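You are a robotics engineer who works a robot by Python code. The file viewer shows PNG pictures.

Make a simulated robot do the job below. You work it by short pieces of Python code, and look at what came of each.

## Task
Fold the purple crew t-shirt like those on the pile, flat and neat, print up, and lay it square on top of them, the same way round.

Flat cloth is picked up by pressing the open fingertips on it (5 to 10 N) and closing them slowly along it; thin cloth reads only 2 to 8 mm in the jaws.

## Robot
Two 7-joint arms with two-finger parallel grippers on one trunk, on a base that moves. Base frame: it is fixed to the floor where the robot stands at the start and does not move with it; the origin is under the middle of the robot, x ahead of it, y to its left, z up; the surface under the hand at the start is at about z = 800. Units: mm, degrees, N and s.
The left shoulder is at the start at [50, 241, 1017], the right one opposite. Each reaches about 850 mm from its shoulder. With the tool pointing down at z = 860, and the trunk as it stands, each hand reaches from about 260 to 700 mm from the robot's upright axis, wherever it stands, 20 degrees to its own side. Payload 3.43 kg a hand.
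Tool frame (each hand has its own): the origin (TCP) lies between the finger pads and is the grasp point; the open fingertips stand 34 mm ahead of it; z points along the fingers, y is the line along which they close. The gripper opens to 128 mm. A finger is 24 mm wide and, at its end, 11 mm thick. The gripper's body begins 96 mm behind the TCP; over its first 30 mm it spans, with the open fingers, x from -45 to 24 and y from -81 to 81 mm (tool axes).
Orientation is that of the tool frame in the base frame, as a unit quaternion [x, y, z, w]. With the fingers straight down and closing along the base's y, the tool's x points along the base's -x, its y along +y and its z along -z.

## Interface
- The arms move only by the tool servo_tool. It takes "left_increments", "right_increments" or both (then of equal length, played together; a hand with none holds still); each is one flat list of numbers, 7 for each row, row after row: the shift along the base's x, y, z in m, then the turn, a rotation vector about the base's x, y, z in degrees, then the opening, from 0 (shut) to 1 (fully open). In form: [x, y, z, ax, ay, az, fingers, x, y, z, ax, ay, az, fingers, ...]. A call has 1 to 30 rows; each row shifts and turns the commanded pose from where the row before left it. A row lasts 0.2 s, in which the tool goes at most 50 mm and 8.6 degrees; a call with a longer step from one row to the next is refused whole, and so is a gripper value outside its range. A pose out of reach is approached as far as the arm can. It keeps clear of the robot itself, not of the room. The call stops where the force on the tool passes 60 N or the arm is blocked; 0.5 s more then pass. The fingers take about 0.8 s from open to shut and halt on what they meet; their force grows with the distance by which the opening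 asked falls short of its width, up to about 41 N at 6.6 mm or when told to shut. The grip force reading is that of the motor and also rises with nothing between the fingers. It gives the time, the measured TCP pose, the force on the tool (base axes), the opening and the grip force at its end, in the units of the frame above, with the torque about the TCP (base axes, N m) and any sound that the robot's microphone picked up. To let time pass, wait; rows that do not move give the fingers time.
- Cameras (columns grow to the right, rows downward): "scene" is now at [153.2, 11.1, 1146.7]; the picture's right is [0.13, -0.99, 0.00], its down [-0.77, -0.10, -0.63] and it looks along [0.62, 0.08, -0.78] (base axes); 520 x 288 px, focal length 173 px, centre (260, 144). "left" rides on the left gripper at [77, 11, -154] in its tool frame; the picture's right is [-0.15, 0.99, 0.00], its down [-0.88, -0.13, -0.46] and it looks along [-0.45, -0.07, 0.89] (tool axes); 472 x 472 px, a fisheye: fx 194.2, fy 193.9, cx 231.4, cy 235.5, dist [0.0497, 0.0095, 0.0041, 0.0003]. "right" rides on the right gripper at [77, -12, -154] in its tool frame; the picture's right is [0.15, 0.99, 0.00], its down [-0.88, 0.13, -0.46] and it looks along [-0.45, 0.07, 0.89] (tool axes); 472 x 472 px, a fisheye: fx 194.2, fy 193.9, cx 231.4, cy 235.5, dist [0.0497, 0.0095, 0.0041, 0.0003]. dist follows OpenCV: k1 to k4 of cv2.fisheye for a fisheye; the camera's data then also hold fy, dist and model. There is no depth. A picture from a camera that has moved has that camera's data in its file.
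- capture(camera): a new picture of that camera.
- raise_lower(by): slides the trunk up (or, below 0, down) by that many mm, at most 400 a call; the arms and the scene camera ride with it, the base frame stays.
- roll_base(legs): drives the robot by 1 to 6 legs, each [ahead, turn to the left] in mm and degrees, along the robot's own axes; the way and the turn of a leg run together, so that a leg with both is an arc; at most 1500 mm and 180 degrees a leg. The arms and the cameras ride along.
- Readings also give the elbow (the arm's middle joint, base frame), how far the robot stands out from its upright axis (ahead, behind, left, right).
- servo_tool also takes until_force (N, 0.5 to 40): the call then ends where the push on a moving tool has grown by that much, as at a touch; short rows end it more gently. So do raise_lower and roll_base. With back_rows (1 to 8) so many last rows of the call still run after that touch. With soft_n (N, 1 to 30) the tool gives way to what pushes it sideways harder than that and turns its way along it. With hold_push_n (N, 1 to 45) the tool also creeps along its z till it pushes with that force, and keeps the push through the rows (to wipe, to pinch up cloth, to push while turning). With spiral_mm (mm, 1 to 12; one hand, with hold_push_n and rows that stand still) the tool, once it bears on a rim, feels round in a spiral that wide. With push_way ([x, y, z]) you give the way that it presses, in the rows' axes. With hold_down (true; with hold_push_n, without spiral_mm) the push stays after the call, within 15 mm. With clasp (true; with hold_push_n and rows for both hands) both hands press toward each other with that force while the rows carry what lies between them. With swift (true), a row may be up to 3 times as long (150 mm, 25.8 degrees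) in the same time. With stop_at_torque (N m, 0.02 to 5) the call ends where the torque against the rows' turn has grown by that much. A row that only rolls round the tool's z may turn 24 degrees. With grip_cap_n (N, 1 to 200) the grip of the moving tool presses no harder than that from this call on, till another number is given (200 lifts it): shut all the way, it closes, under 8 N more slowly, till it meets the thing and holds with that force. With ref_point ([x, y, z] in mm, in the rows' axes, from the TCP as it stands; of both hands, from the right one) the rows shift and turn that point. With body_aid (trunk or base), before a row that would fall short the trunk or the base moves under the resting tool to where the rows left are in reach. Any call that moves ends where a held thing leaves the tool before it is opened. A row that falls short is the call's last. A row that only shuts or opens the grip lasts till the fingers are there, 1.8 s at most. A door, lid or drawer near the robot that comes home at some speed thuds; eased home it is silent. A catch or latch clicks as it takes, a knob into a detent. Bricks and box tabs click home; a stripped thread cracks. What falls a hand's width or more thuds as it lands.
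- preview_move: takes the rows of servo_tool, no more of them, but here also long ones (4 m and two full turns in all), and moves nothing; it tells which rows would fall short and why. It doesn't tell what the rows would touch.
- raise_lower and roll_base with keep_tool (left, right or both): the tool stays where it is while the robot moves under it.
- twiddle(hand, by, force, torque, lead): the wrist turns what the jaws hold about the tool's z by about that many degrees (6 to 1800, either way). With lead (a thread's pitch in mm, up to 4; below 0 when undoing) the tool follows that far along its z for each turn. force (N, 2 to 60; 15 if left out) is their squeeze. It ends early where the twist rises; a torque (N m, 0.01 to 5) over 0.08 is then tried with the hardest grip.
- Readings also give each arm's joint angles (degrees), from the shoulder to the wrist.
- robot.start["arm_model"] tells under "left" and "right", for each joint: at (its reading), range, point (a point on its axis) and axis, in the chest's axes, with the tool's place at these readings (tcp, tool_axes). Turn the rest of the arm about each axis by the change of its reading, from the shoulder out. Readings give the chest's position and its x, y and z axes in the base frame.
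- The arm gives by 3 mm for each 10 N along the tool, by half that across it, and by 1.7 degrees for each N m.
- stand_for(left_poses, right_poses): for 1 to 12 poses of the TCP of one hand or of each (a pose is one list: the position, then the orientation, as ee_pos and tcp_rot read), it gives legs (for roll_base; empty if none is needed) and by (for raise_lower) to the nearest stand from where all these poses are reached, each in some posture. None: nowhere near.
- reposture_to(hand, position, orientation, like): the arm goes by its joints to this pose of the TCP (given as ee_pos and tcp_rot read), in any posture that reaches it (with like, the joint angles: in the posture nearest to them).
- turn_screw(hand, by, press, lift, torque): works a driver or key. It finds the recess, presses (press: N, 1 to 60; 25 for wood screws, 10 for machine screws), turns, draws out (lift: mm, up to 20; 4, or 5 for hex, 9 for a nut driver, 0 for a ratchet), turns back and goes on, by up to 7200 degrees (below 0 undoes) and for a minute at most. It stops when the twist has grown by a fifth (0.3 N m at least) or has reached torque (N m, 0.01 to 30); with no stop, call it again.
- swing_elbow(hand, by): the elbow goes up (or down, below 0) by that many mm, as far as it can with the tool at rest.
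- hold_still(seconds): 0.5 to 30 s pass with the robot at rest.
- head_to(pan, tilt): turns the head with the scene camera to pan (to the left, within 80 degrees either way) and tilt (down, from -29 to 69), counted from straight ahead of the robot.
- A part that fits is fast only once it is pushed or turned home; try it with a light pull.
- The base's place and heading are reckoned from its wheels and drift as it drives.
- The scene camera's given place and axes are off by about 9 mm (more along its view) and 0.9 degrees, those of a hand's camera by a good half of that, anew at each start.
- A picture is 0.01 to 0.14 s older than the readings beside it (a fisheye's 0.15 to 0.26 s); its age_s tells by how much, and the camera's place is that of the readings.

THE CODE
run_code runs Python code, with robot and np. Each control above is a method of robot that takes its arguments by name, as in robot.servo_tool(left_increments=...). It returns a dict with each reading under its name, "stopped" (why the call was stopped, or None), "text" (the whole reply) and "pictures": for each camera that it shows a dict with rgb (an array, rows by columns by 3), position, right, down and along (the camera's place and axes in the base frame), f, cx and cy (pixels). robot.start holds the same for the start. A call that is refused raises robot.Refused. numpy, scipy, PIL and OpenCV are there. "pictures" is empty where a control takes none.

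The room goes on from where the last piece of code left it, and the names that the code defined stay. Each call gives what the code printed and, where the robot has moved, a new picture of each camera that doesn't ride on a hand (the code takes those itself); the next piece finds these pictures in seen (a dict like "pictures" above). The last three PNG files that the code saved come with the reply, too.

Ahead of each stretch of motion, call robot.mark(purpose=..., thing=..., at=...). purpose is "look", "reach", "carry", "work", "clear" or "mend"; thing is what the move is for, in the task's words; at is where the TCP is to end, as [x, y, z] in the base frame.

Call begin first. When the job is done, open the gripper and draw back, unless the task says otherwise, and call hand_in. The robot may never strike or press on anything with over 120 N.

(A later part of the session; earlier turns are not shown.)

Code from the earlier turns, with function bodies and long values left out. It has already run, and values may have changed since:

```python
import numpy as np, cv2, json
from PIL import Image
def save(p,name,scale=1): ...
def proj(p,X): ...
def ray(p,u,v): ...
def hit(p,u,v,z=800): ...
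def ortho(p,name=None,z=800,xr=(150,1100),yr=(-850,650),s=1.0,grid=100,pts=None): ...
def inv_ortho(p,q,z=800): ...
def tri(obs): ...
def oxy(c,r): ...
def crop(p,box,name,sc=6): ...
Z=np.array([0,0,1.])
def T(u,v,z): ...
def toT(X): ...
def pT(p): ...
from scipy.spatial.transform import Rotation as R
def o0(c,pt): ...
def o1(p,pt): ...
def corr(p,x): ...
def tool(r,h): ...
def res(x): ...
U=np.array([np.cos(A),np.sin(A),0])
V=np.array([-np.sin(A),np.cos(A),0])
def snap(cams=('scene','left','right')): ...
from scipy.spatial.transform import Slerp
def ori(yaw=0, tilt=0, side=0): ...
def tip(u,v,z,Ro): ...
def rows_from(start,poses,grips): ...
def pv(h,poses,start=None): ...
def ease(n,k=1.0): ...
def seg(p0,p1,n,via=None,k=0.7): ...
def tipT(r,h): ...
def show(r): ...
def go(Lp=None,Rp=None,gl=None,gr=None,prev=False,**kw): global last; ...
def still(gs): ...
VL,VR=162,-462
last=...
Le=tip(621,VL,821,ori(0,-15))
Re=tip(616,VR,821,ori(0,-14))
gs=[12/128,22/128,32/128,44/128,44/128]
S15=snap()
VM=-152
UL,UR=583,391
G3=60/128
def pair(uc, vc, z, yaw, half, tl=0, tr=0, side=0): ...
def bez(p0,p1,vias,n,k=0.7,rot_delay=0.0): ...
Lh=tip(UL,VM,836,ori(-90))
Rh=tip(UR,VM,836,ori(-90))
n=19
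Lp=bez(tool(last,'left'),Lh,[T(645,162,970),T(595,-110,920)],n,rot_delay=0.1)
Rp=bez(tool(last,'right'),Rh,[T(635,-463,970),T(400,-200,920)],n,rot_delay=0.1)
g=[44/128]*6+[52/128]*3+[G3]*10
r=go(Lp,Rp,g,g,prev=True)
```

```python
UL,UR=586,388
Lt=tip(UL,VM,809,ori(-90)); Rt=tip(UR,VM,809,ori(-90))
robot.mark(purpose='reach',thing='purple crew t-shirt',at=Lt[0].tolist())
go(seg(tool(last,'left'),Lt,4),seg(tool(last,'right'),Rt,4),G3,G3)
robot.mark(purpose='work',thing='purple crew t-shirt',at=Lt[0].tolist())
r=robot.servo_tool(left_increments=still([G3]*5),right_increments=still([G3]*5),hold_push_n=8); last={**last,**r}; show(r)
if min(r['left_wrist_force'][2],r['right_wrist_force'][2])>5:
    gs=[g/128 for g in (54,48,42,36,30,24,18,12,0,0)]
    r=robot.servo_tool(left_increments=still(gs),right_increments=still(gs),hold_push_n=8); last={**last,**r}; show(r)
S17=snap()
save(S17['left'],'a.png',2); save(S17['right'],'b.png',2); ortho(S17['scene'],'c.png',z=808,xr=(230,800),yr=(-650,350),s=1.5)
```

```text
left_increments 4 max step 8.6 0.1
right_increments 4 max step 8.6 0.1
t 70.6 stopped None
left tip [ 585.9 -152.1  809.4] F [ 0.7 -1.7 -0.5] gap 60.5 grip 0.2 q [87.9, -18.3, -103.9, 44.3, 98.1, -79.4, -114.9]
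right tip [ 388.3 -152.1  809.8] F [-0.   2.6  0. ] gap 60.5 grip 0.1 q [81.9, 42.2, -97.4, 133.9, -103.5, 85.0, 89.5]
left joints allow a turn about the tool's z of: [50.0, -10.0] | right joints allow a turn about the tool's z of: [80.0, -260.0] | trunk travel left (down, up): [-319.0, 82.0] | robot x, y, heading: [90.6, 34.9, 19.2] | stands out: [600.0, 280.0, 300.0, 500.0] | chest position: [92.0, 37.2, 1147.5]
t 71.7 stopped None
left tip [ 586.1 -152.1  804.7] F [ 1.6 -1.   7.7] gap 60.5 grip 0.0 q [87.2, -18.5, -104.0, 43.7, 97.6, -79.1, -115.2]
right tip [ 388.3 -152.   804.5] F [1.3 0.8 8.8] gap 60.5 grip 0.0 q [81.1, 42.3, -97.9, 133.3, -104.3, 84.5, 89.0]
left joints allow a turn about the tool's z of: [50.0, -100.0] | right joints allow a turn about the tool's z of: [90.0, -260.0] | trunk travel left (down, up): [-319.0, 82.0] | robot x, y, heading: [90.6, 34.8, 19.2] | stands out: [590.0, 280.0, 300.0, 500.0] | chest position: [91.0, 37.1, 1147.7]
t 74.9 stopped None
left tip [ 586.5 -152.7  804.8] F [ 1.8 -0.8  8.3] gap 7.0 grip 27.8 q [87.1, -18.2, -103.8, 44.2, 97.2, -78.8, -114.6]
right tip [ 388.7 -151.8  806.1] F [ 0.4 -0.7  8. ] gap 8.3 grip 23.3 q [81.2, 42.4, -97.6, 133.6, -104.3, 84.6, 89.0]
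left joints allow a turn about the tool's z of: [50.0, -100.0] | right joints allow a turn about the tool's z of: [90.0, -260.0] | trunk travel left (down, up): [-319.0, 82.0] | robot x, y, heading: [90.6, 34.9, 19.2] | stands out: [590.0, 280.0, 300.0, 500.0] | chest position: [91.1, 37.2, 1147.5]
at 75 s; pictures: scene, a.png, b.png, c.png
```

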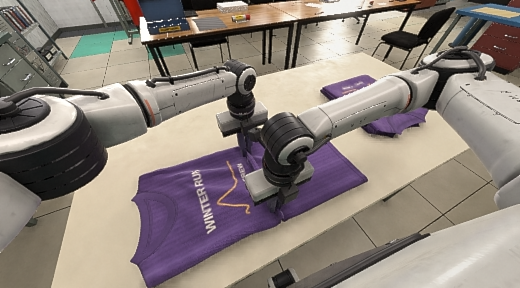

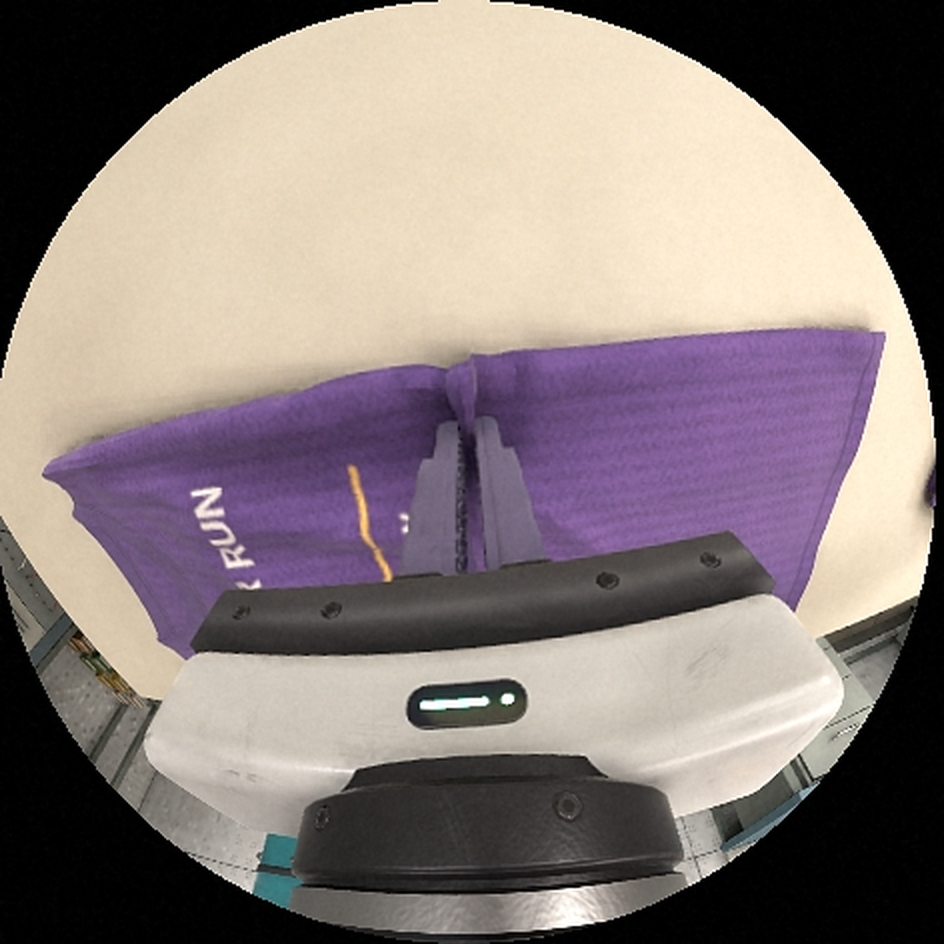

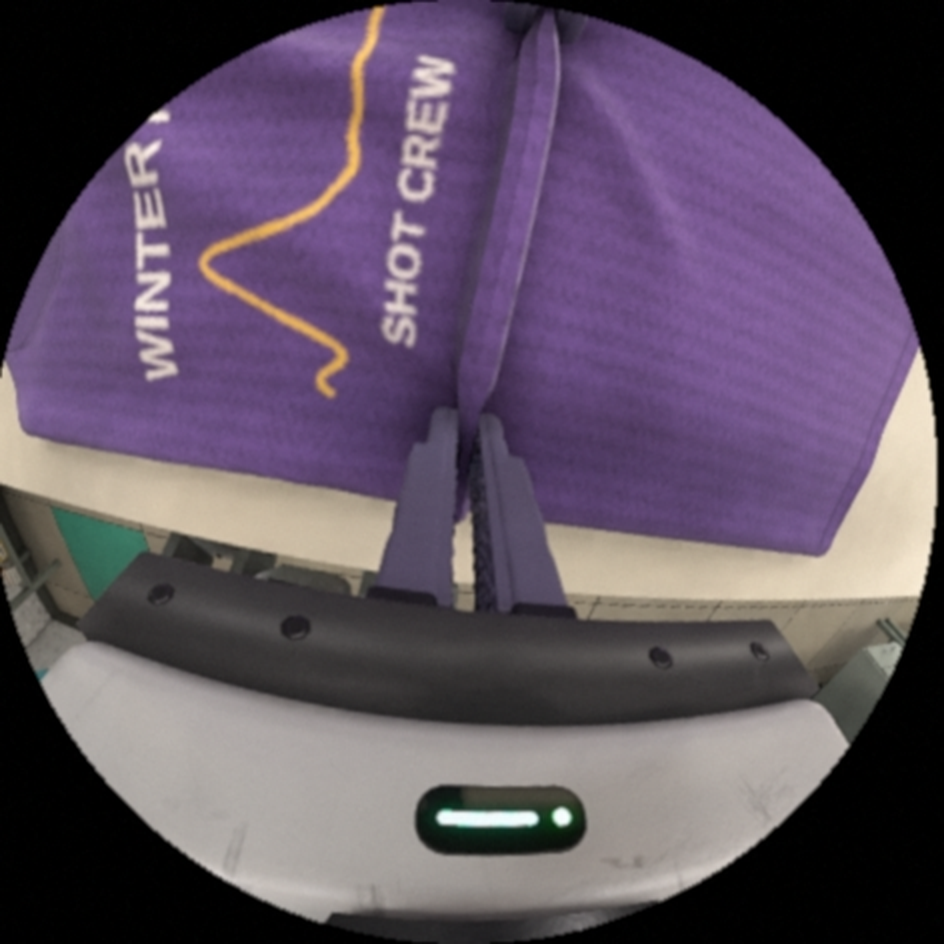

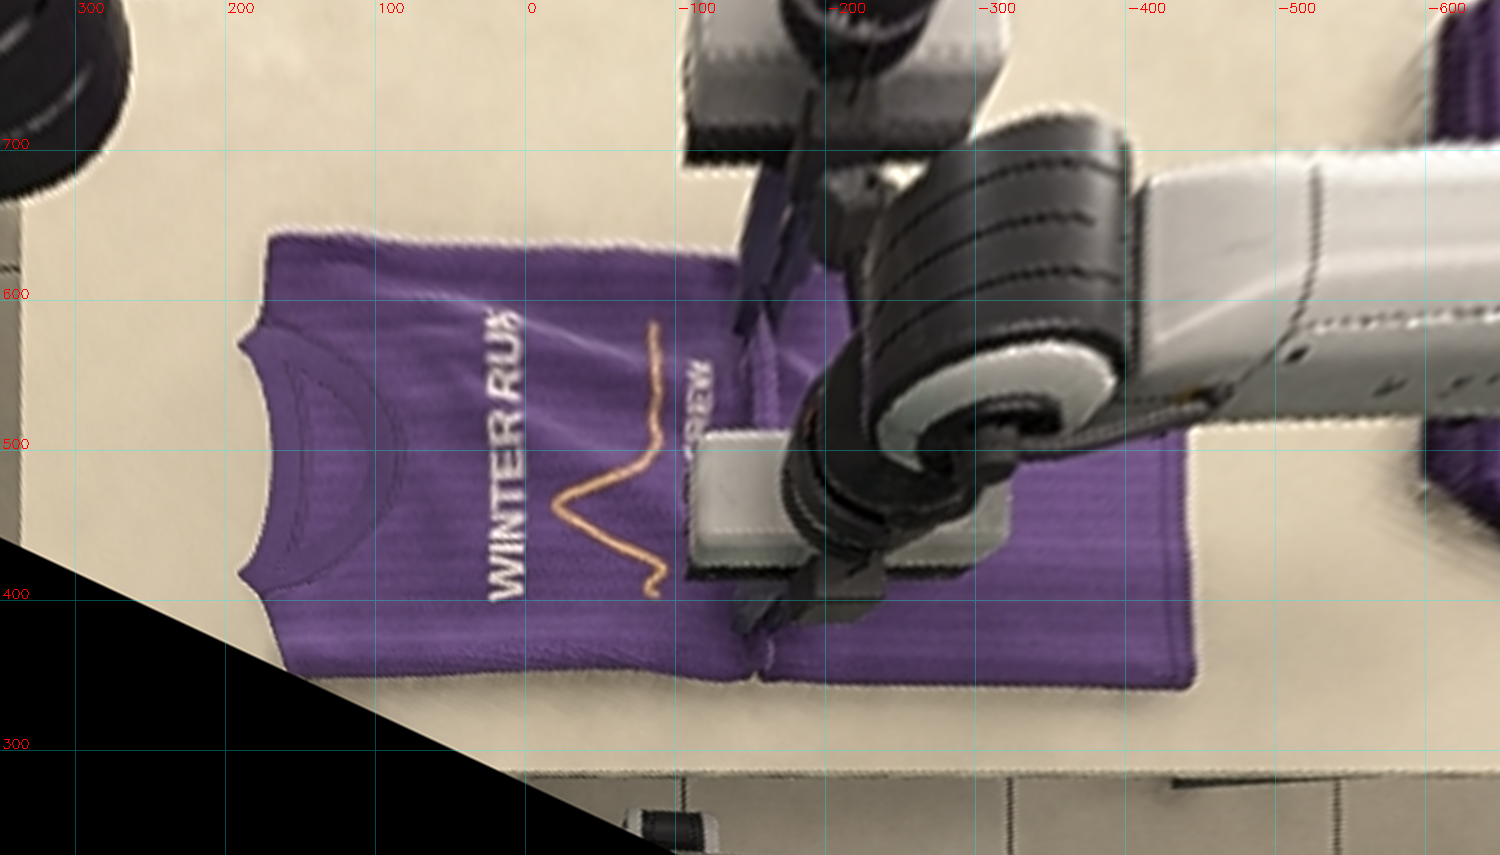

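```python
a,b=pair(487,-30,1180,-90,100,side=-10)
n=24
Lp=[tool(last,'left')]*2+bez(tool(last,'left'),a,[T(586,-125,1000)],n,k=0.8); Rp=[tool(last,'right')]*2+bez(tool(last,'right'),b,[T(388,-125,1000)],n,k=0.8)
r=go(Lp,Rp,0,0,prev=True)
if 'every row' in r['text']:
    robot.mark(purpose='work',thing='purple crew t-shirt',at=a[0].tolist())
    go(Lp,Rp,0,0)
    S18=snap()
    save(S18['left'],'a.png',2); save(S18['right'],'b.png',2); save(S18['scene'],'c.png',3)
```

```text
left_increments 26 max step 24.4 0.6
right_increments 26 max step 24.4 0.6
every row is in reach
left_increments 26 max step 24.4 0.6
right_increments 26 max step 24.4 0.6
t 80.5 stopped None
left tip [ 586.8  -29.3 1174.6] F [-0.2 -0.9 -1.6] gap 7.0 grip 27.8 q [119.8, 5.6, -81.6, 53.7, 115.0, -107.4, -120.2]
right tip [ 386.2  -29.8 1176.1] F [ 0.2  0.9 -0.8] gap 8.0 grip 21.3 q [141.7, 7.3, -90.6, 88.2, -40.1, 106.6, 80.4]
left joints allow a turn about the tool's z of: [50.0, -310.0] | right joints allow a turn about the tool's z of: [70.0, -170.0] | trunk travel left (down, up): [-319.0, 82.0] | robot x, y, heading: [90.6, 34.9, 19.2] | stands out: [590.0, 280.0, 320.0, 310.0] | chest position: [92.2, 37.3, 1148.0]
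at 81 s; pictures: scene, a.png, b.png, c.png
```

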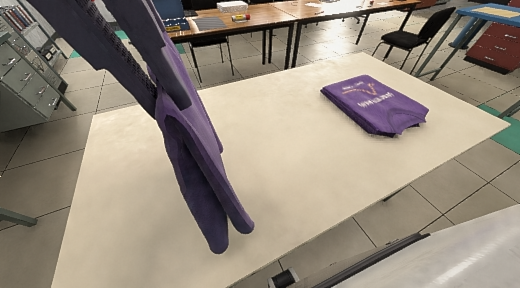

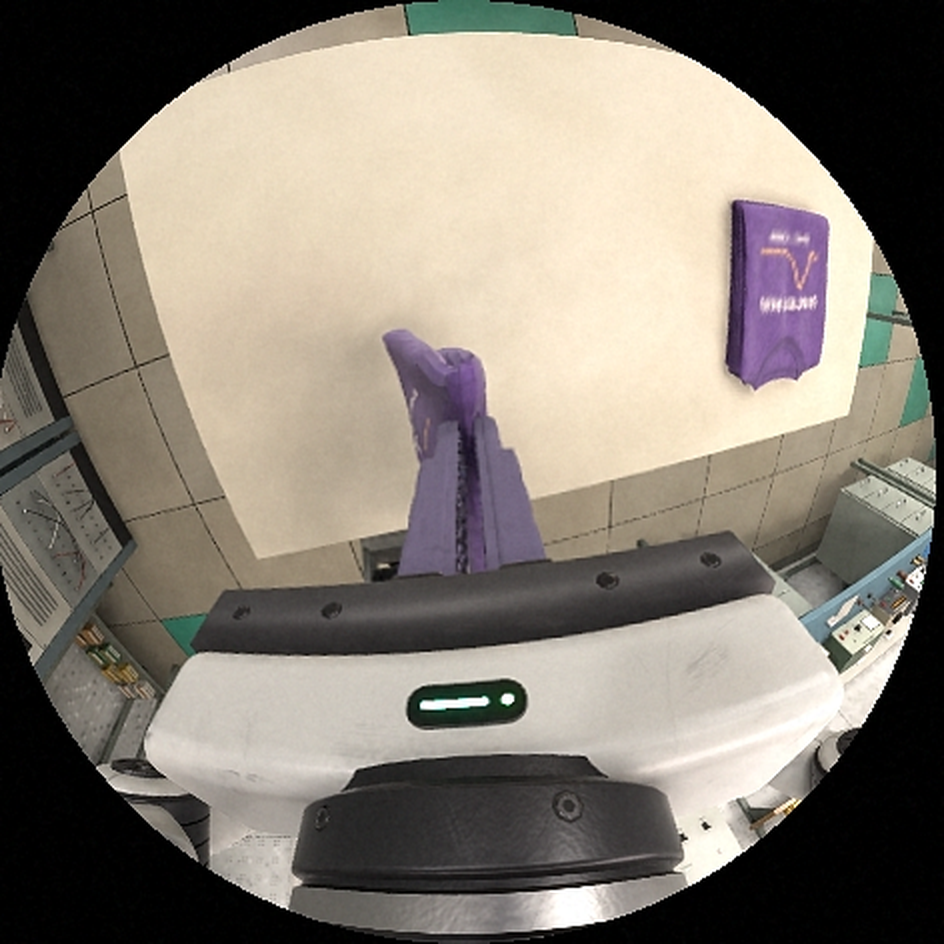

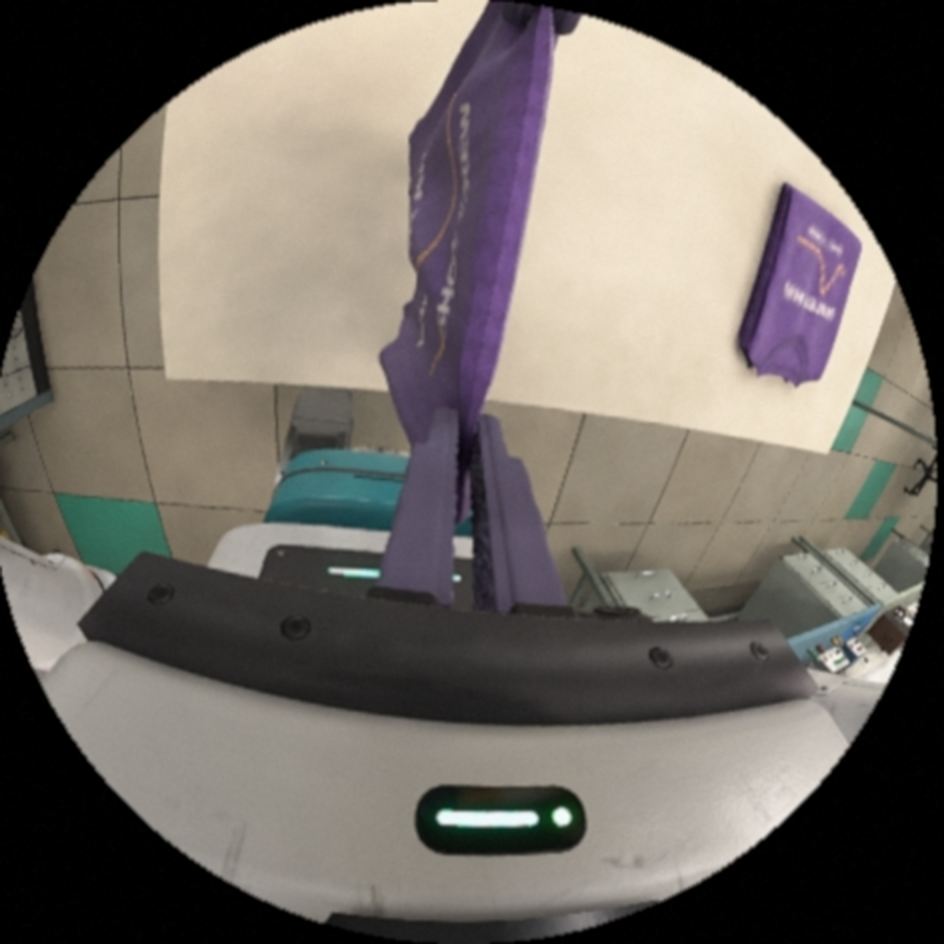

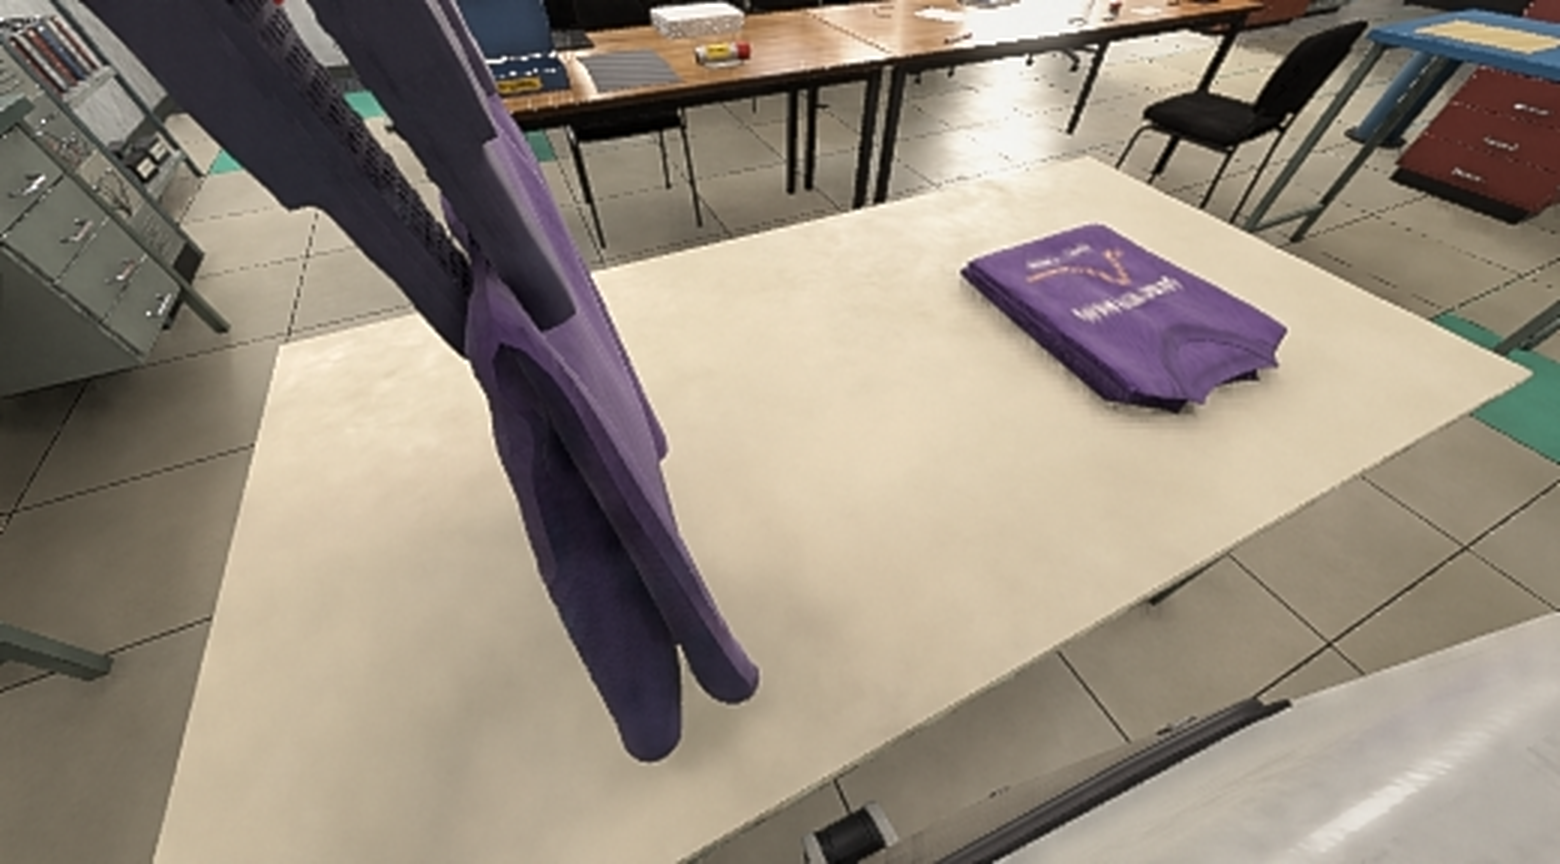

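```python
for uv in [(575,550),(610,573),(797,540),(745,592),(700,615),(935,470)]:
    print(uv,hit(S18['right'],uv[0]/2,uv[1]/2,z=0).round())
for uv in [(853,463),(812,560),(770,573)]:
    print(uv,hit(S18['left'],uv[0]/2,uv[1]/2,z=0).round())
ims=[ortho(S18[c],z=836,xr=(370,870),yr=(-950,-550),s=1.3,grid=50) for c in ('scene','left','right')]
Image.fromarray(np.hstack(ims)).save('a.png')
ortho(S18['right'],'b.png',z=0,xr=(-1500,900),yr=(-2200,1200),s=0.4,grid=200)
```

```text
(575, 550) [ -702. -1008.     0.]
(610, 573) [ -883. -1307.    -0.]
(797, 540) [ -720. -3152.     0.]
(745, 592) [-1238. -2857.     0.]
(700, 615) [-1428. -2434.     0.]
(935, 470) [  113. -5886.     0.]
(853, 463) [ -706. -3072.     0.]
(812, 560) [-1627. -2974.     0.]
(770, 573) [-1504. -2355.     0.]
at 81 s; pictures: a.png, b.png
```

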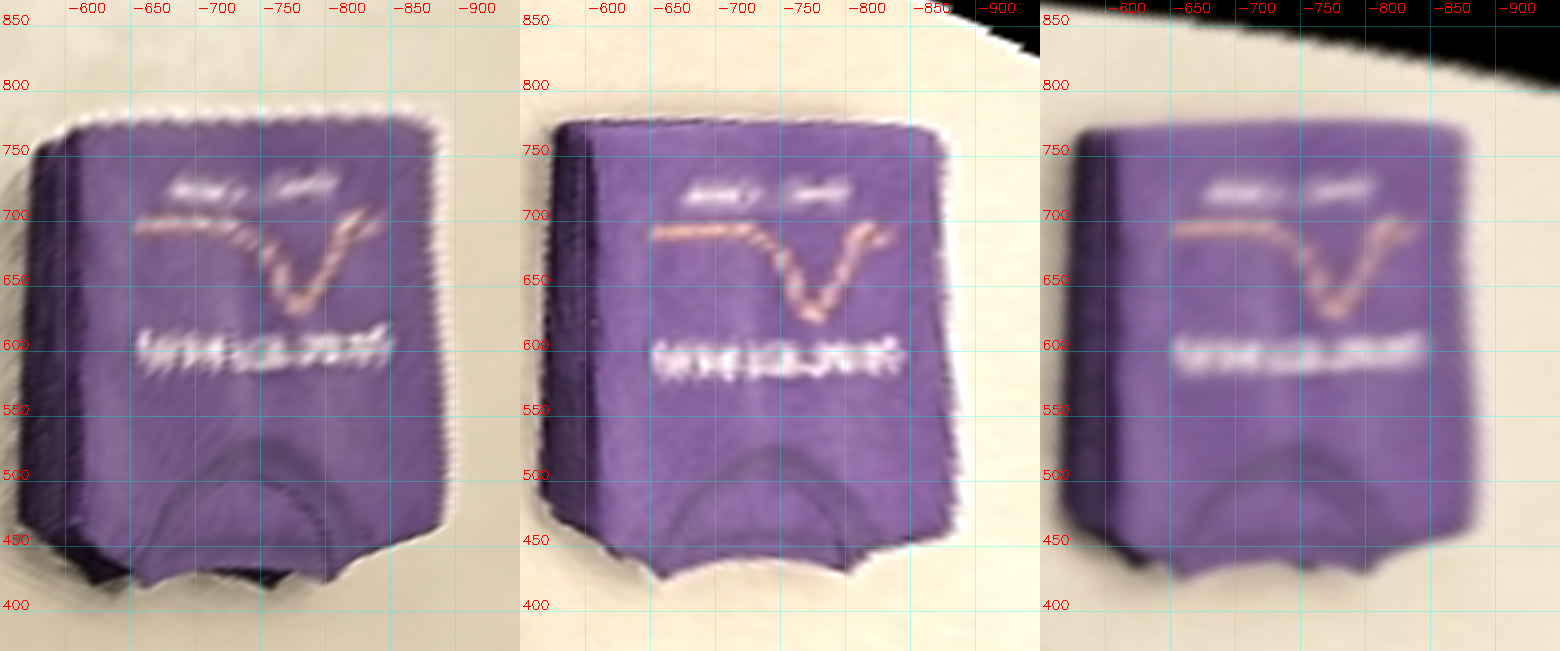

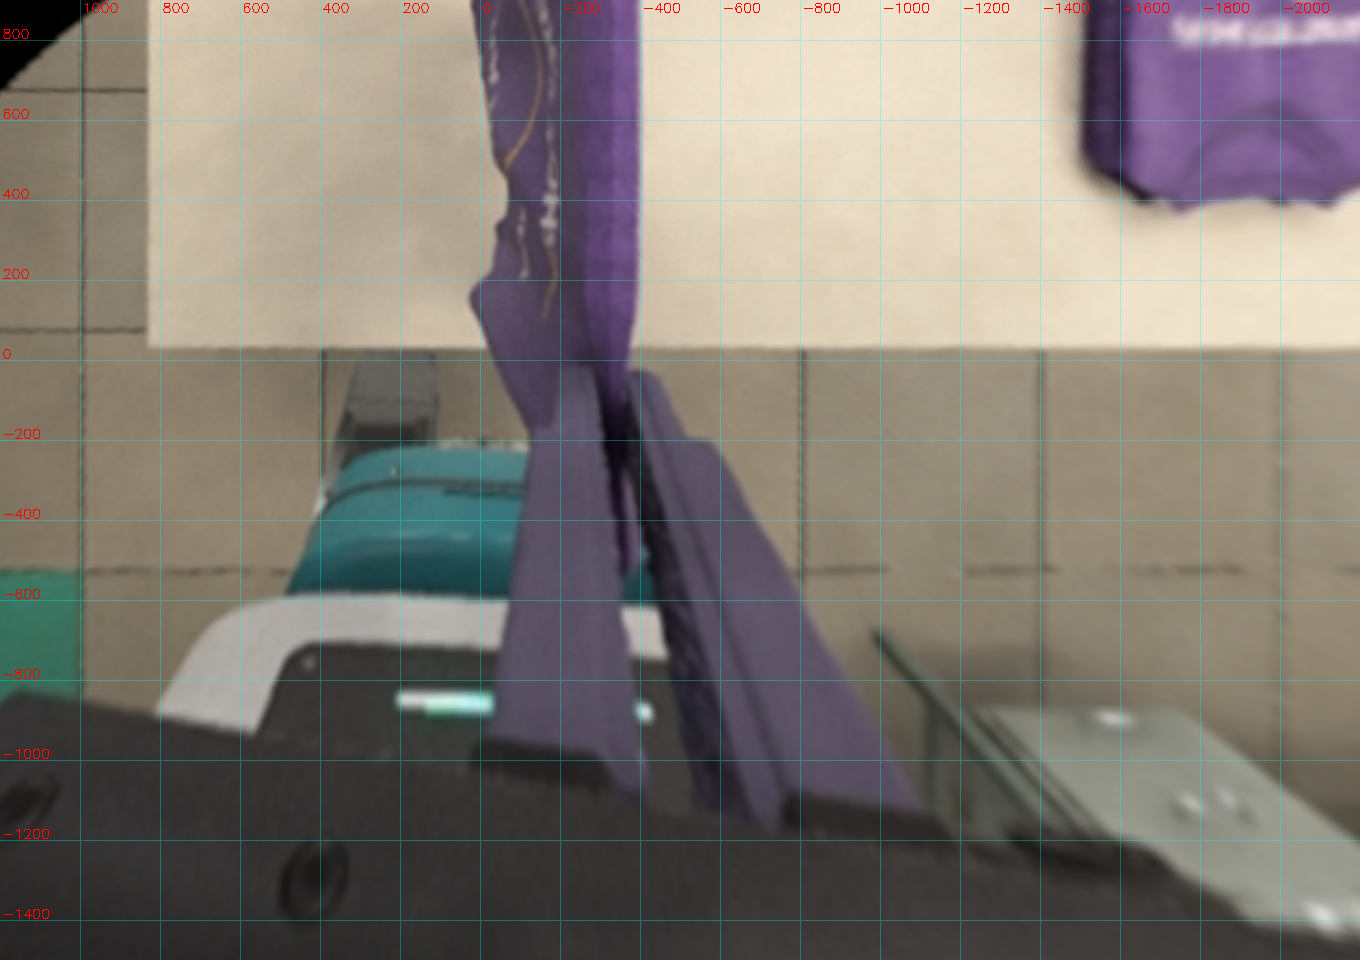

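```python
def turnpath(uc,vc,z,tl,n=22,half=100):
    Lp=[];Rp=[]
    for t in ease(n,0.9):
        t=min(t,1); yaw=-90+87*t
        # lean of both hands about the fold line: from -10 (wrists left) to tl (fingers forward)
        lean=-10+(tl+10)*t
        a=np.radians(yaw); d=np.array([-np.sin(a),np.cos(a)])
        Ro=R.from_rotvec(Z*np.radians(yaw))*ori(0,0)
        Ro=R.from_rotvec(-(d[0]*U+d[1]*V)*np.radians(10+(tl-10)*t))*Ro
        c=np.array([487+(uc-487)*t,-30+(vc+30)*t]); zz=1175+(z-1175)*min(1,2*t)
        Lp.append(tip(*(c+half*d),zz,Ro)); Rp.append(tip(*(c-half*d),zz,Ro))
    return Lp,Rp
for uc,tl in [(420,10),(420,20),(450,10),(450,20),(480,15)]:
    Lp,Rp=turnpath(uc,-2-(uc-97)*0.052,1205,tl)
    print(uc,tl); r=go(Lp,Rp,0,0,prev=True)
```

```text
420 10
left_increments 22 max step 15.0 6.0
right_increments 22 max step 9.0 6.0
right hand would fall short: row 7, 8, 9, 10, 13, 14 (row 7: the arm would meet the robot's body; short by 3.0 mm and 2.0 degrees; another posture of the arm reaches the last pose; with body_aid the robot looks for a place from which the rows are in reach)
420 20
left_increments 22 max step 15.4 6.0
right_increments 22 max step 8.8 6.0
right hand would fall short: row 7, 8, 9, 10, 11, 12, 13, 14, 15, 18, 19 (row 7: the arm would meet the robot's body; short by 7.0 mm and 4.0 degrees; the last pose is in reach with the trunk moved by -150.0 mm; with body_aid the robot looks for a place from which the rows are in reach)
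450 10
left_increments 22 max step 13.4 6.0
right_increments 22 max step 9.5 6.0
right hand would fall short: row 11 (row 11: the arm would meet the robot's body; short by 7.0 mm and 4.0 degrees; another posture of the arm reaches the last pose; with body_aid the robot looks for a place from which the rows are in reach)
450 20
left_increments 22 max step 13.8 6.0
right_increments 22 max step 9.2 6.0
right hand would fall short: row 8, 9, 10, 11, 12, 13, 14, 17 (row 8: the arm would meet the robot's body; short by 4.0 mm and 3.0 degrees; another posture of the arm reaches the last pose; with body_aid the robot looks for a place from which the rows are in reach)
480 15
left_increments 22 max step 12.1 6.0
right_increments 22 max step 10.3 6.0
every row is in reach
at 82 s; pictures: scene
```

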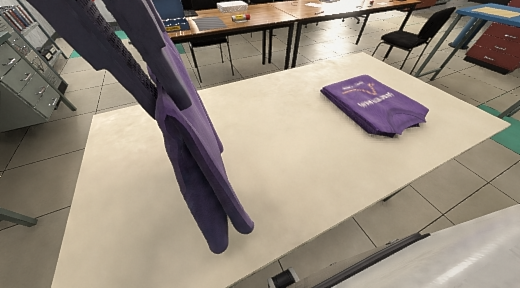

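```python
def rel(x,y,z,tl,ur=97,vr=-2,hd=-2.95):
    a=np.radians(hd); u=ur+x*np.cos(a)-y*np.sin(a); v=vr+x*np.sin(a)+y*np.cos(a)
    Ro=R.from_rotvec(Z*a)*ori(0,tl)
    return tip(u,v,z,Ro)
for x0,z0,t0,x1,t1 in [(300,1170,5,640,4),(320,1170,5,640,0),(340,1170,5,670,8),(320,1170,12,660,6),(360,1170,8,690,12)]:
    Lp,Rp=turnpath(480,-22,1205,12,n=12)
    for f in np.linspace(0,1,9):
        Lp.append(rel(x0+(x1-x0)*f,100,z0+(865-z0)*f,t0+(t1-t0)*f)); Rp.append(rel(x0+(x1-x0)*f,-100,z0+(865-z0)*f,t0+(t1-t0)*f))
    print(x0,z0,t0,x1,t1); r=go(Lp,Rp,0,0,prev=True)
```

```text
300 1170 5 640 4
left_increments 21 max step 86.6 10.9
right_increments 21 max step 86.5 10.9
every row is in reach
320 1170 5 640 0
left_increments 21 max step 68.7 10.9
right_increments 21 max step 68.6 10.9
every row is in reach
340 1170 5 670 8
left_increments 21 max step 56.0 10.9
right_increments 21 max step 56.0 10.9
every row is in reach
320 1170 12 660 6
left_increments 21 max step 72.6 10.9
right_increments 21 max step 72.4 10.9
every row is in reach
360 1170 8 690 12
left_increments 21 max step 56.0 10.9
right_increments 21 max step 56.0 10.9
every row is in reach
at 82 s; pictures: scene
```

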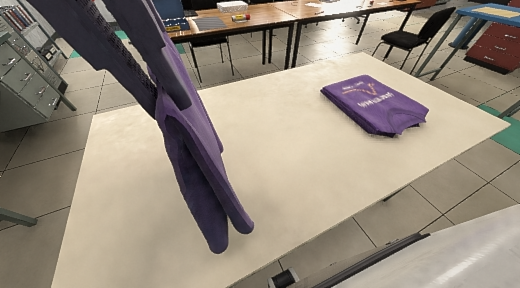

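```python
Lp,Rp=turnpath(482,-22,1205,12,n=22)
r=go(Lp,Rp,0,0,prev=True)
if 'every row' in r['text']:
    robot.mark(purpose='carry',thing='purple crew t-shirt',at=T(505,-644,1240).tolist())
    go(Lp,Rp,0,0)
    S19=snap()
    save(S19['left'],'a.png',2); save(S19['right'],'b.png',2); save(S19['scene'],'c.png',3)
```

```text
left_increments 22 max step 11.9 6.0
right_increments 22 max step 10.5 6.0
every row is in reach
left_increments 22 max step 11.9 6.0
right_increments 22 max step 10.5 6.0
t 86.5 stopped None
left tip [ 487.    77.9 1205.3] F [ 1.2 -0.  -2.5] gap 6.7 grip 26.0 q [139.4, 27.1, -90.2, 93.3, 124.9, -104.2, -19.3]
right tip [ 476.9 -121.9 1205.2] F [0.6 2.  0.7] gap 7.7 grip 20.4 q [138.5, 27.5, -89.2, 93.3, -55.6, 104.9, -19.2]
left joints allow a turn about the tool's z of: [160.0, -210.0] | right joints allow a turn about the tool's z of: [210.0, -160.0] | trunk travel left (down, up): [-319.0, 82.0] | robot x, y, heading: [90.6, 34.9, 19.2] | stands out: [420.0, 280.0, 420.0, 420.0] | chest position: [92.1, 37.3, 1148.0]
at 87 s; pictures: scene, a.png, b.png, c.png
```

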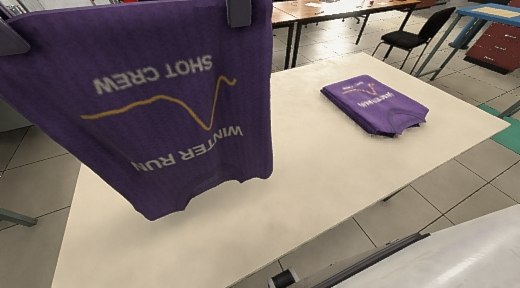

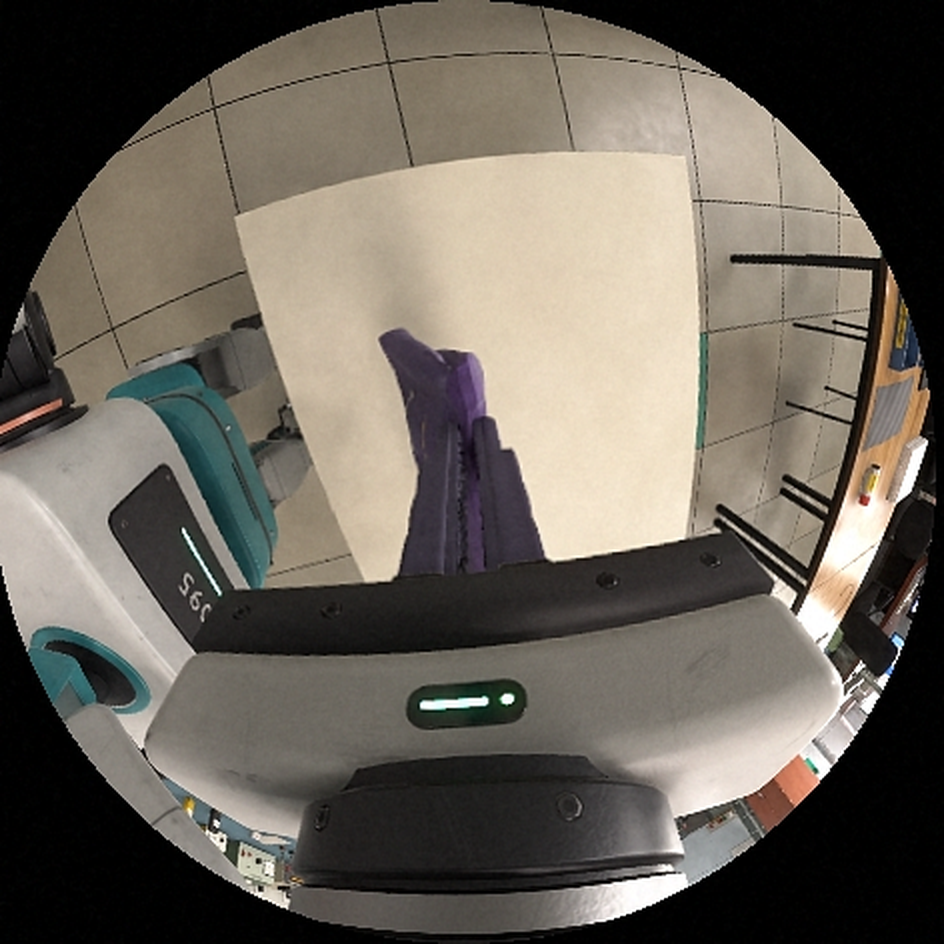

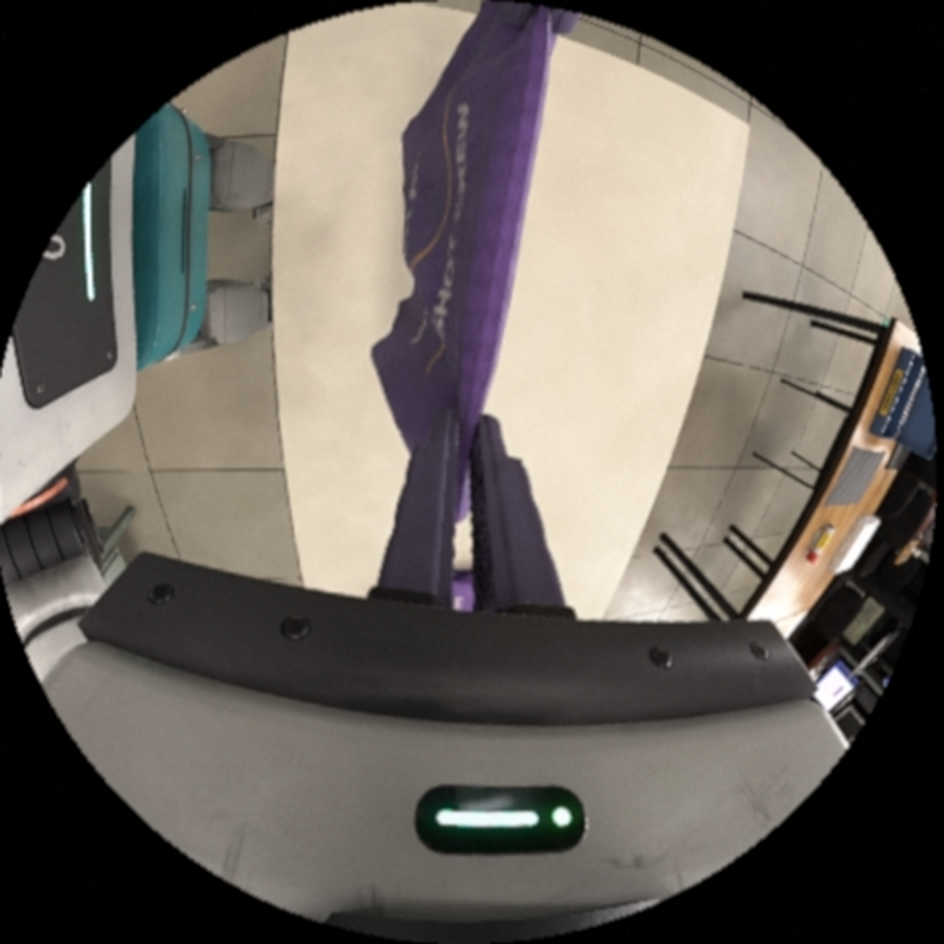

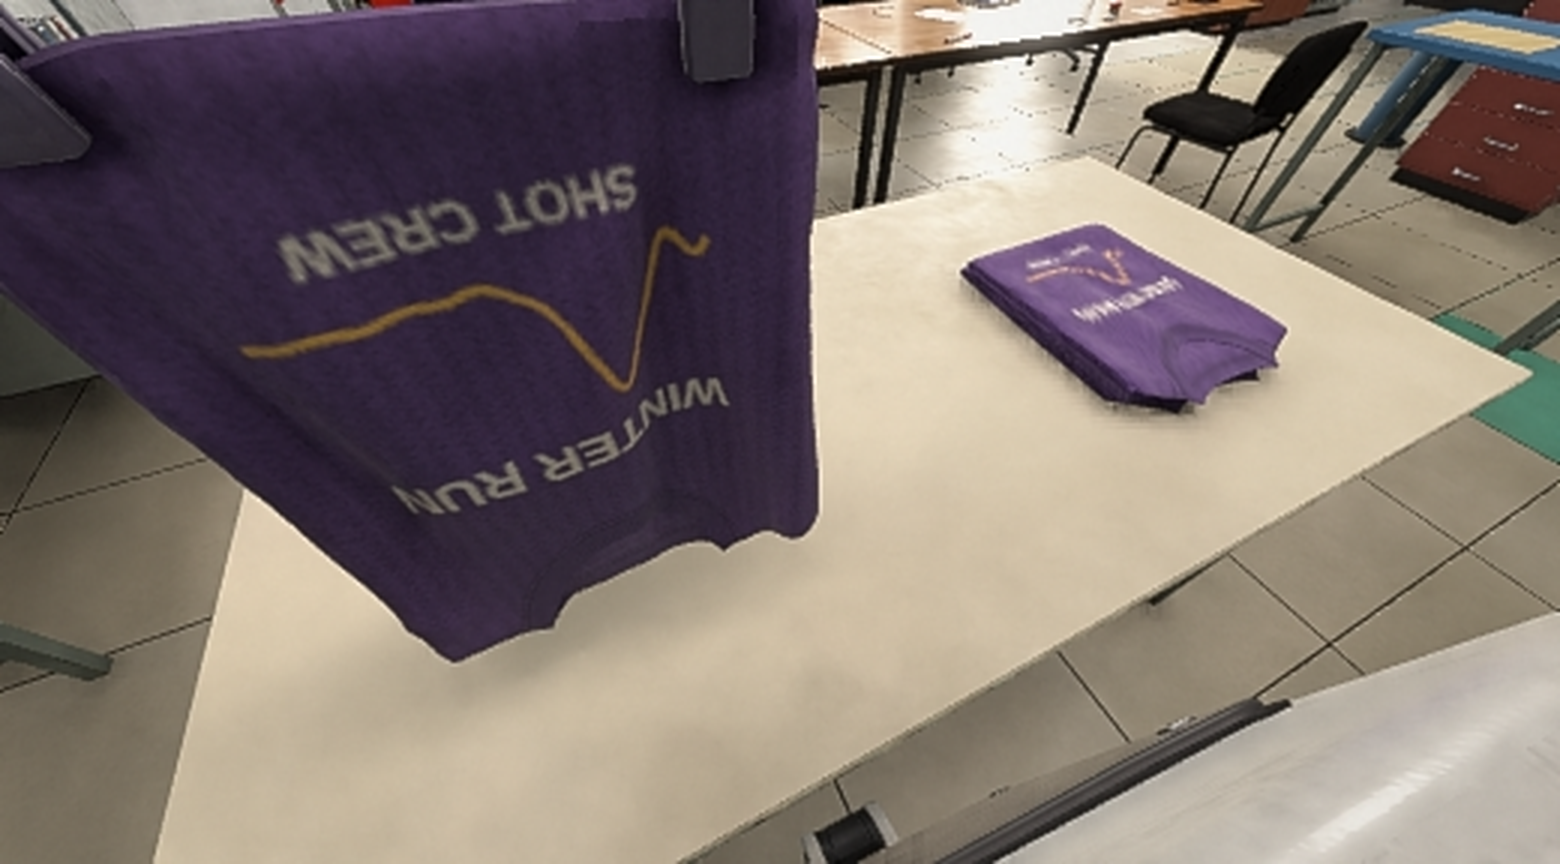

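```python
print('cornerL',tri([(S19['scene'],(455/3,660/3)),(S19['left'],(381/2,338/2)),(S19['right'],(402/2,137/2))]))
print('cornerR',tri([(S19['scene'],(800/3,537/3)),(S19['right'],(372/2,352/2))]))
for uv in [(553,628),(725,549)]:
    d=ray(S19['scene'],uv[0]/3,uv[1]/3); p=S19['scene']['position']
    print([ (p+d*(u-p[0])/d[0]).round().tolist() for u in (460,480,500)])
robot.mark(purpose='carry',thing='purple crew t-shirt',at=T(505,-644,1240).tolist())
r=robot.roll_base(legs=[[-350,-85],[757,0]]); last={**last,**r}; show(r)
print(toT(r['robot x, y, heading'][:2]+[0]), r['robot x, y, heading'][2]-22.15)
S20=snap()
save(S20['left'],'a.png',2); save(S20['right'],'b.png',2)
ortho(S20['left'],'c.png',z=800,xr=(-400,1100),yr=(-1400,0),s=0.8)
```

```text
cornerL (array([449.86874894, 108.11555958, 887.6787402 ]), [np.float64(2.3), np.float64(2.7), np.float64(1.6)])
cornerR (array([ 431.05140376, -151.3970772 ,  892.18446076]), [np.float64(2.0), np.float64(2.0)])
[[460.0, 53.0, 854.0], [480.0, 62.0, 814.0], [500.0, 72.0, 775.0]]
[[460.0, -94.0, 867.0], [480.0, -98.0, 829.0], [500.0, -103.0, 790.0]]
t 94.6 stopped None
left tip [ -18.2 -907.5 1205.3] F [-1.9 -1.  -0.8] gap 6.7 grip 24.8 q [139.2, 27.0, -90.1, 93.3, 124.9, -104.2, -19.3]
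right tip [-217.7 -910.7 1205.4] F [ 1.5 -0.1 -1.4] gap 7.4 grip 20.2 q [138.5, 27.5, -89.2, 93.3, -55.6, 104.9, -19.2]
trunk travel left (down, up): [-319.0, 82.0] | robot x, y, heading: [87.9, -533.5, -67.3] | stands out: [420.0, 280.0, 420.0, 420.0] | chest position: [86.6, -532.6, 1148.0] | cut short: leg 1
[-119.73395214 -527.2688505     0.        ] -89.44999999999999
at 95 s; pictures: scene, a.png, b.png, c.png
```

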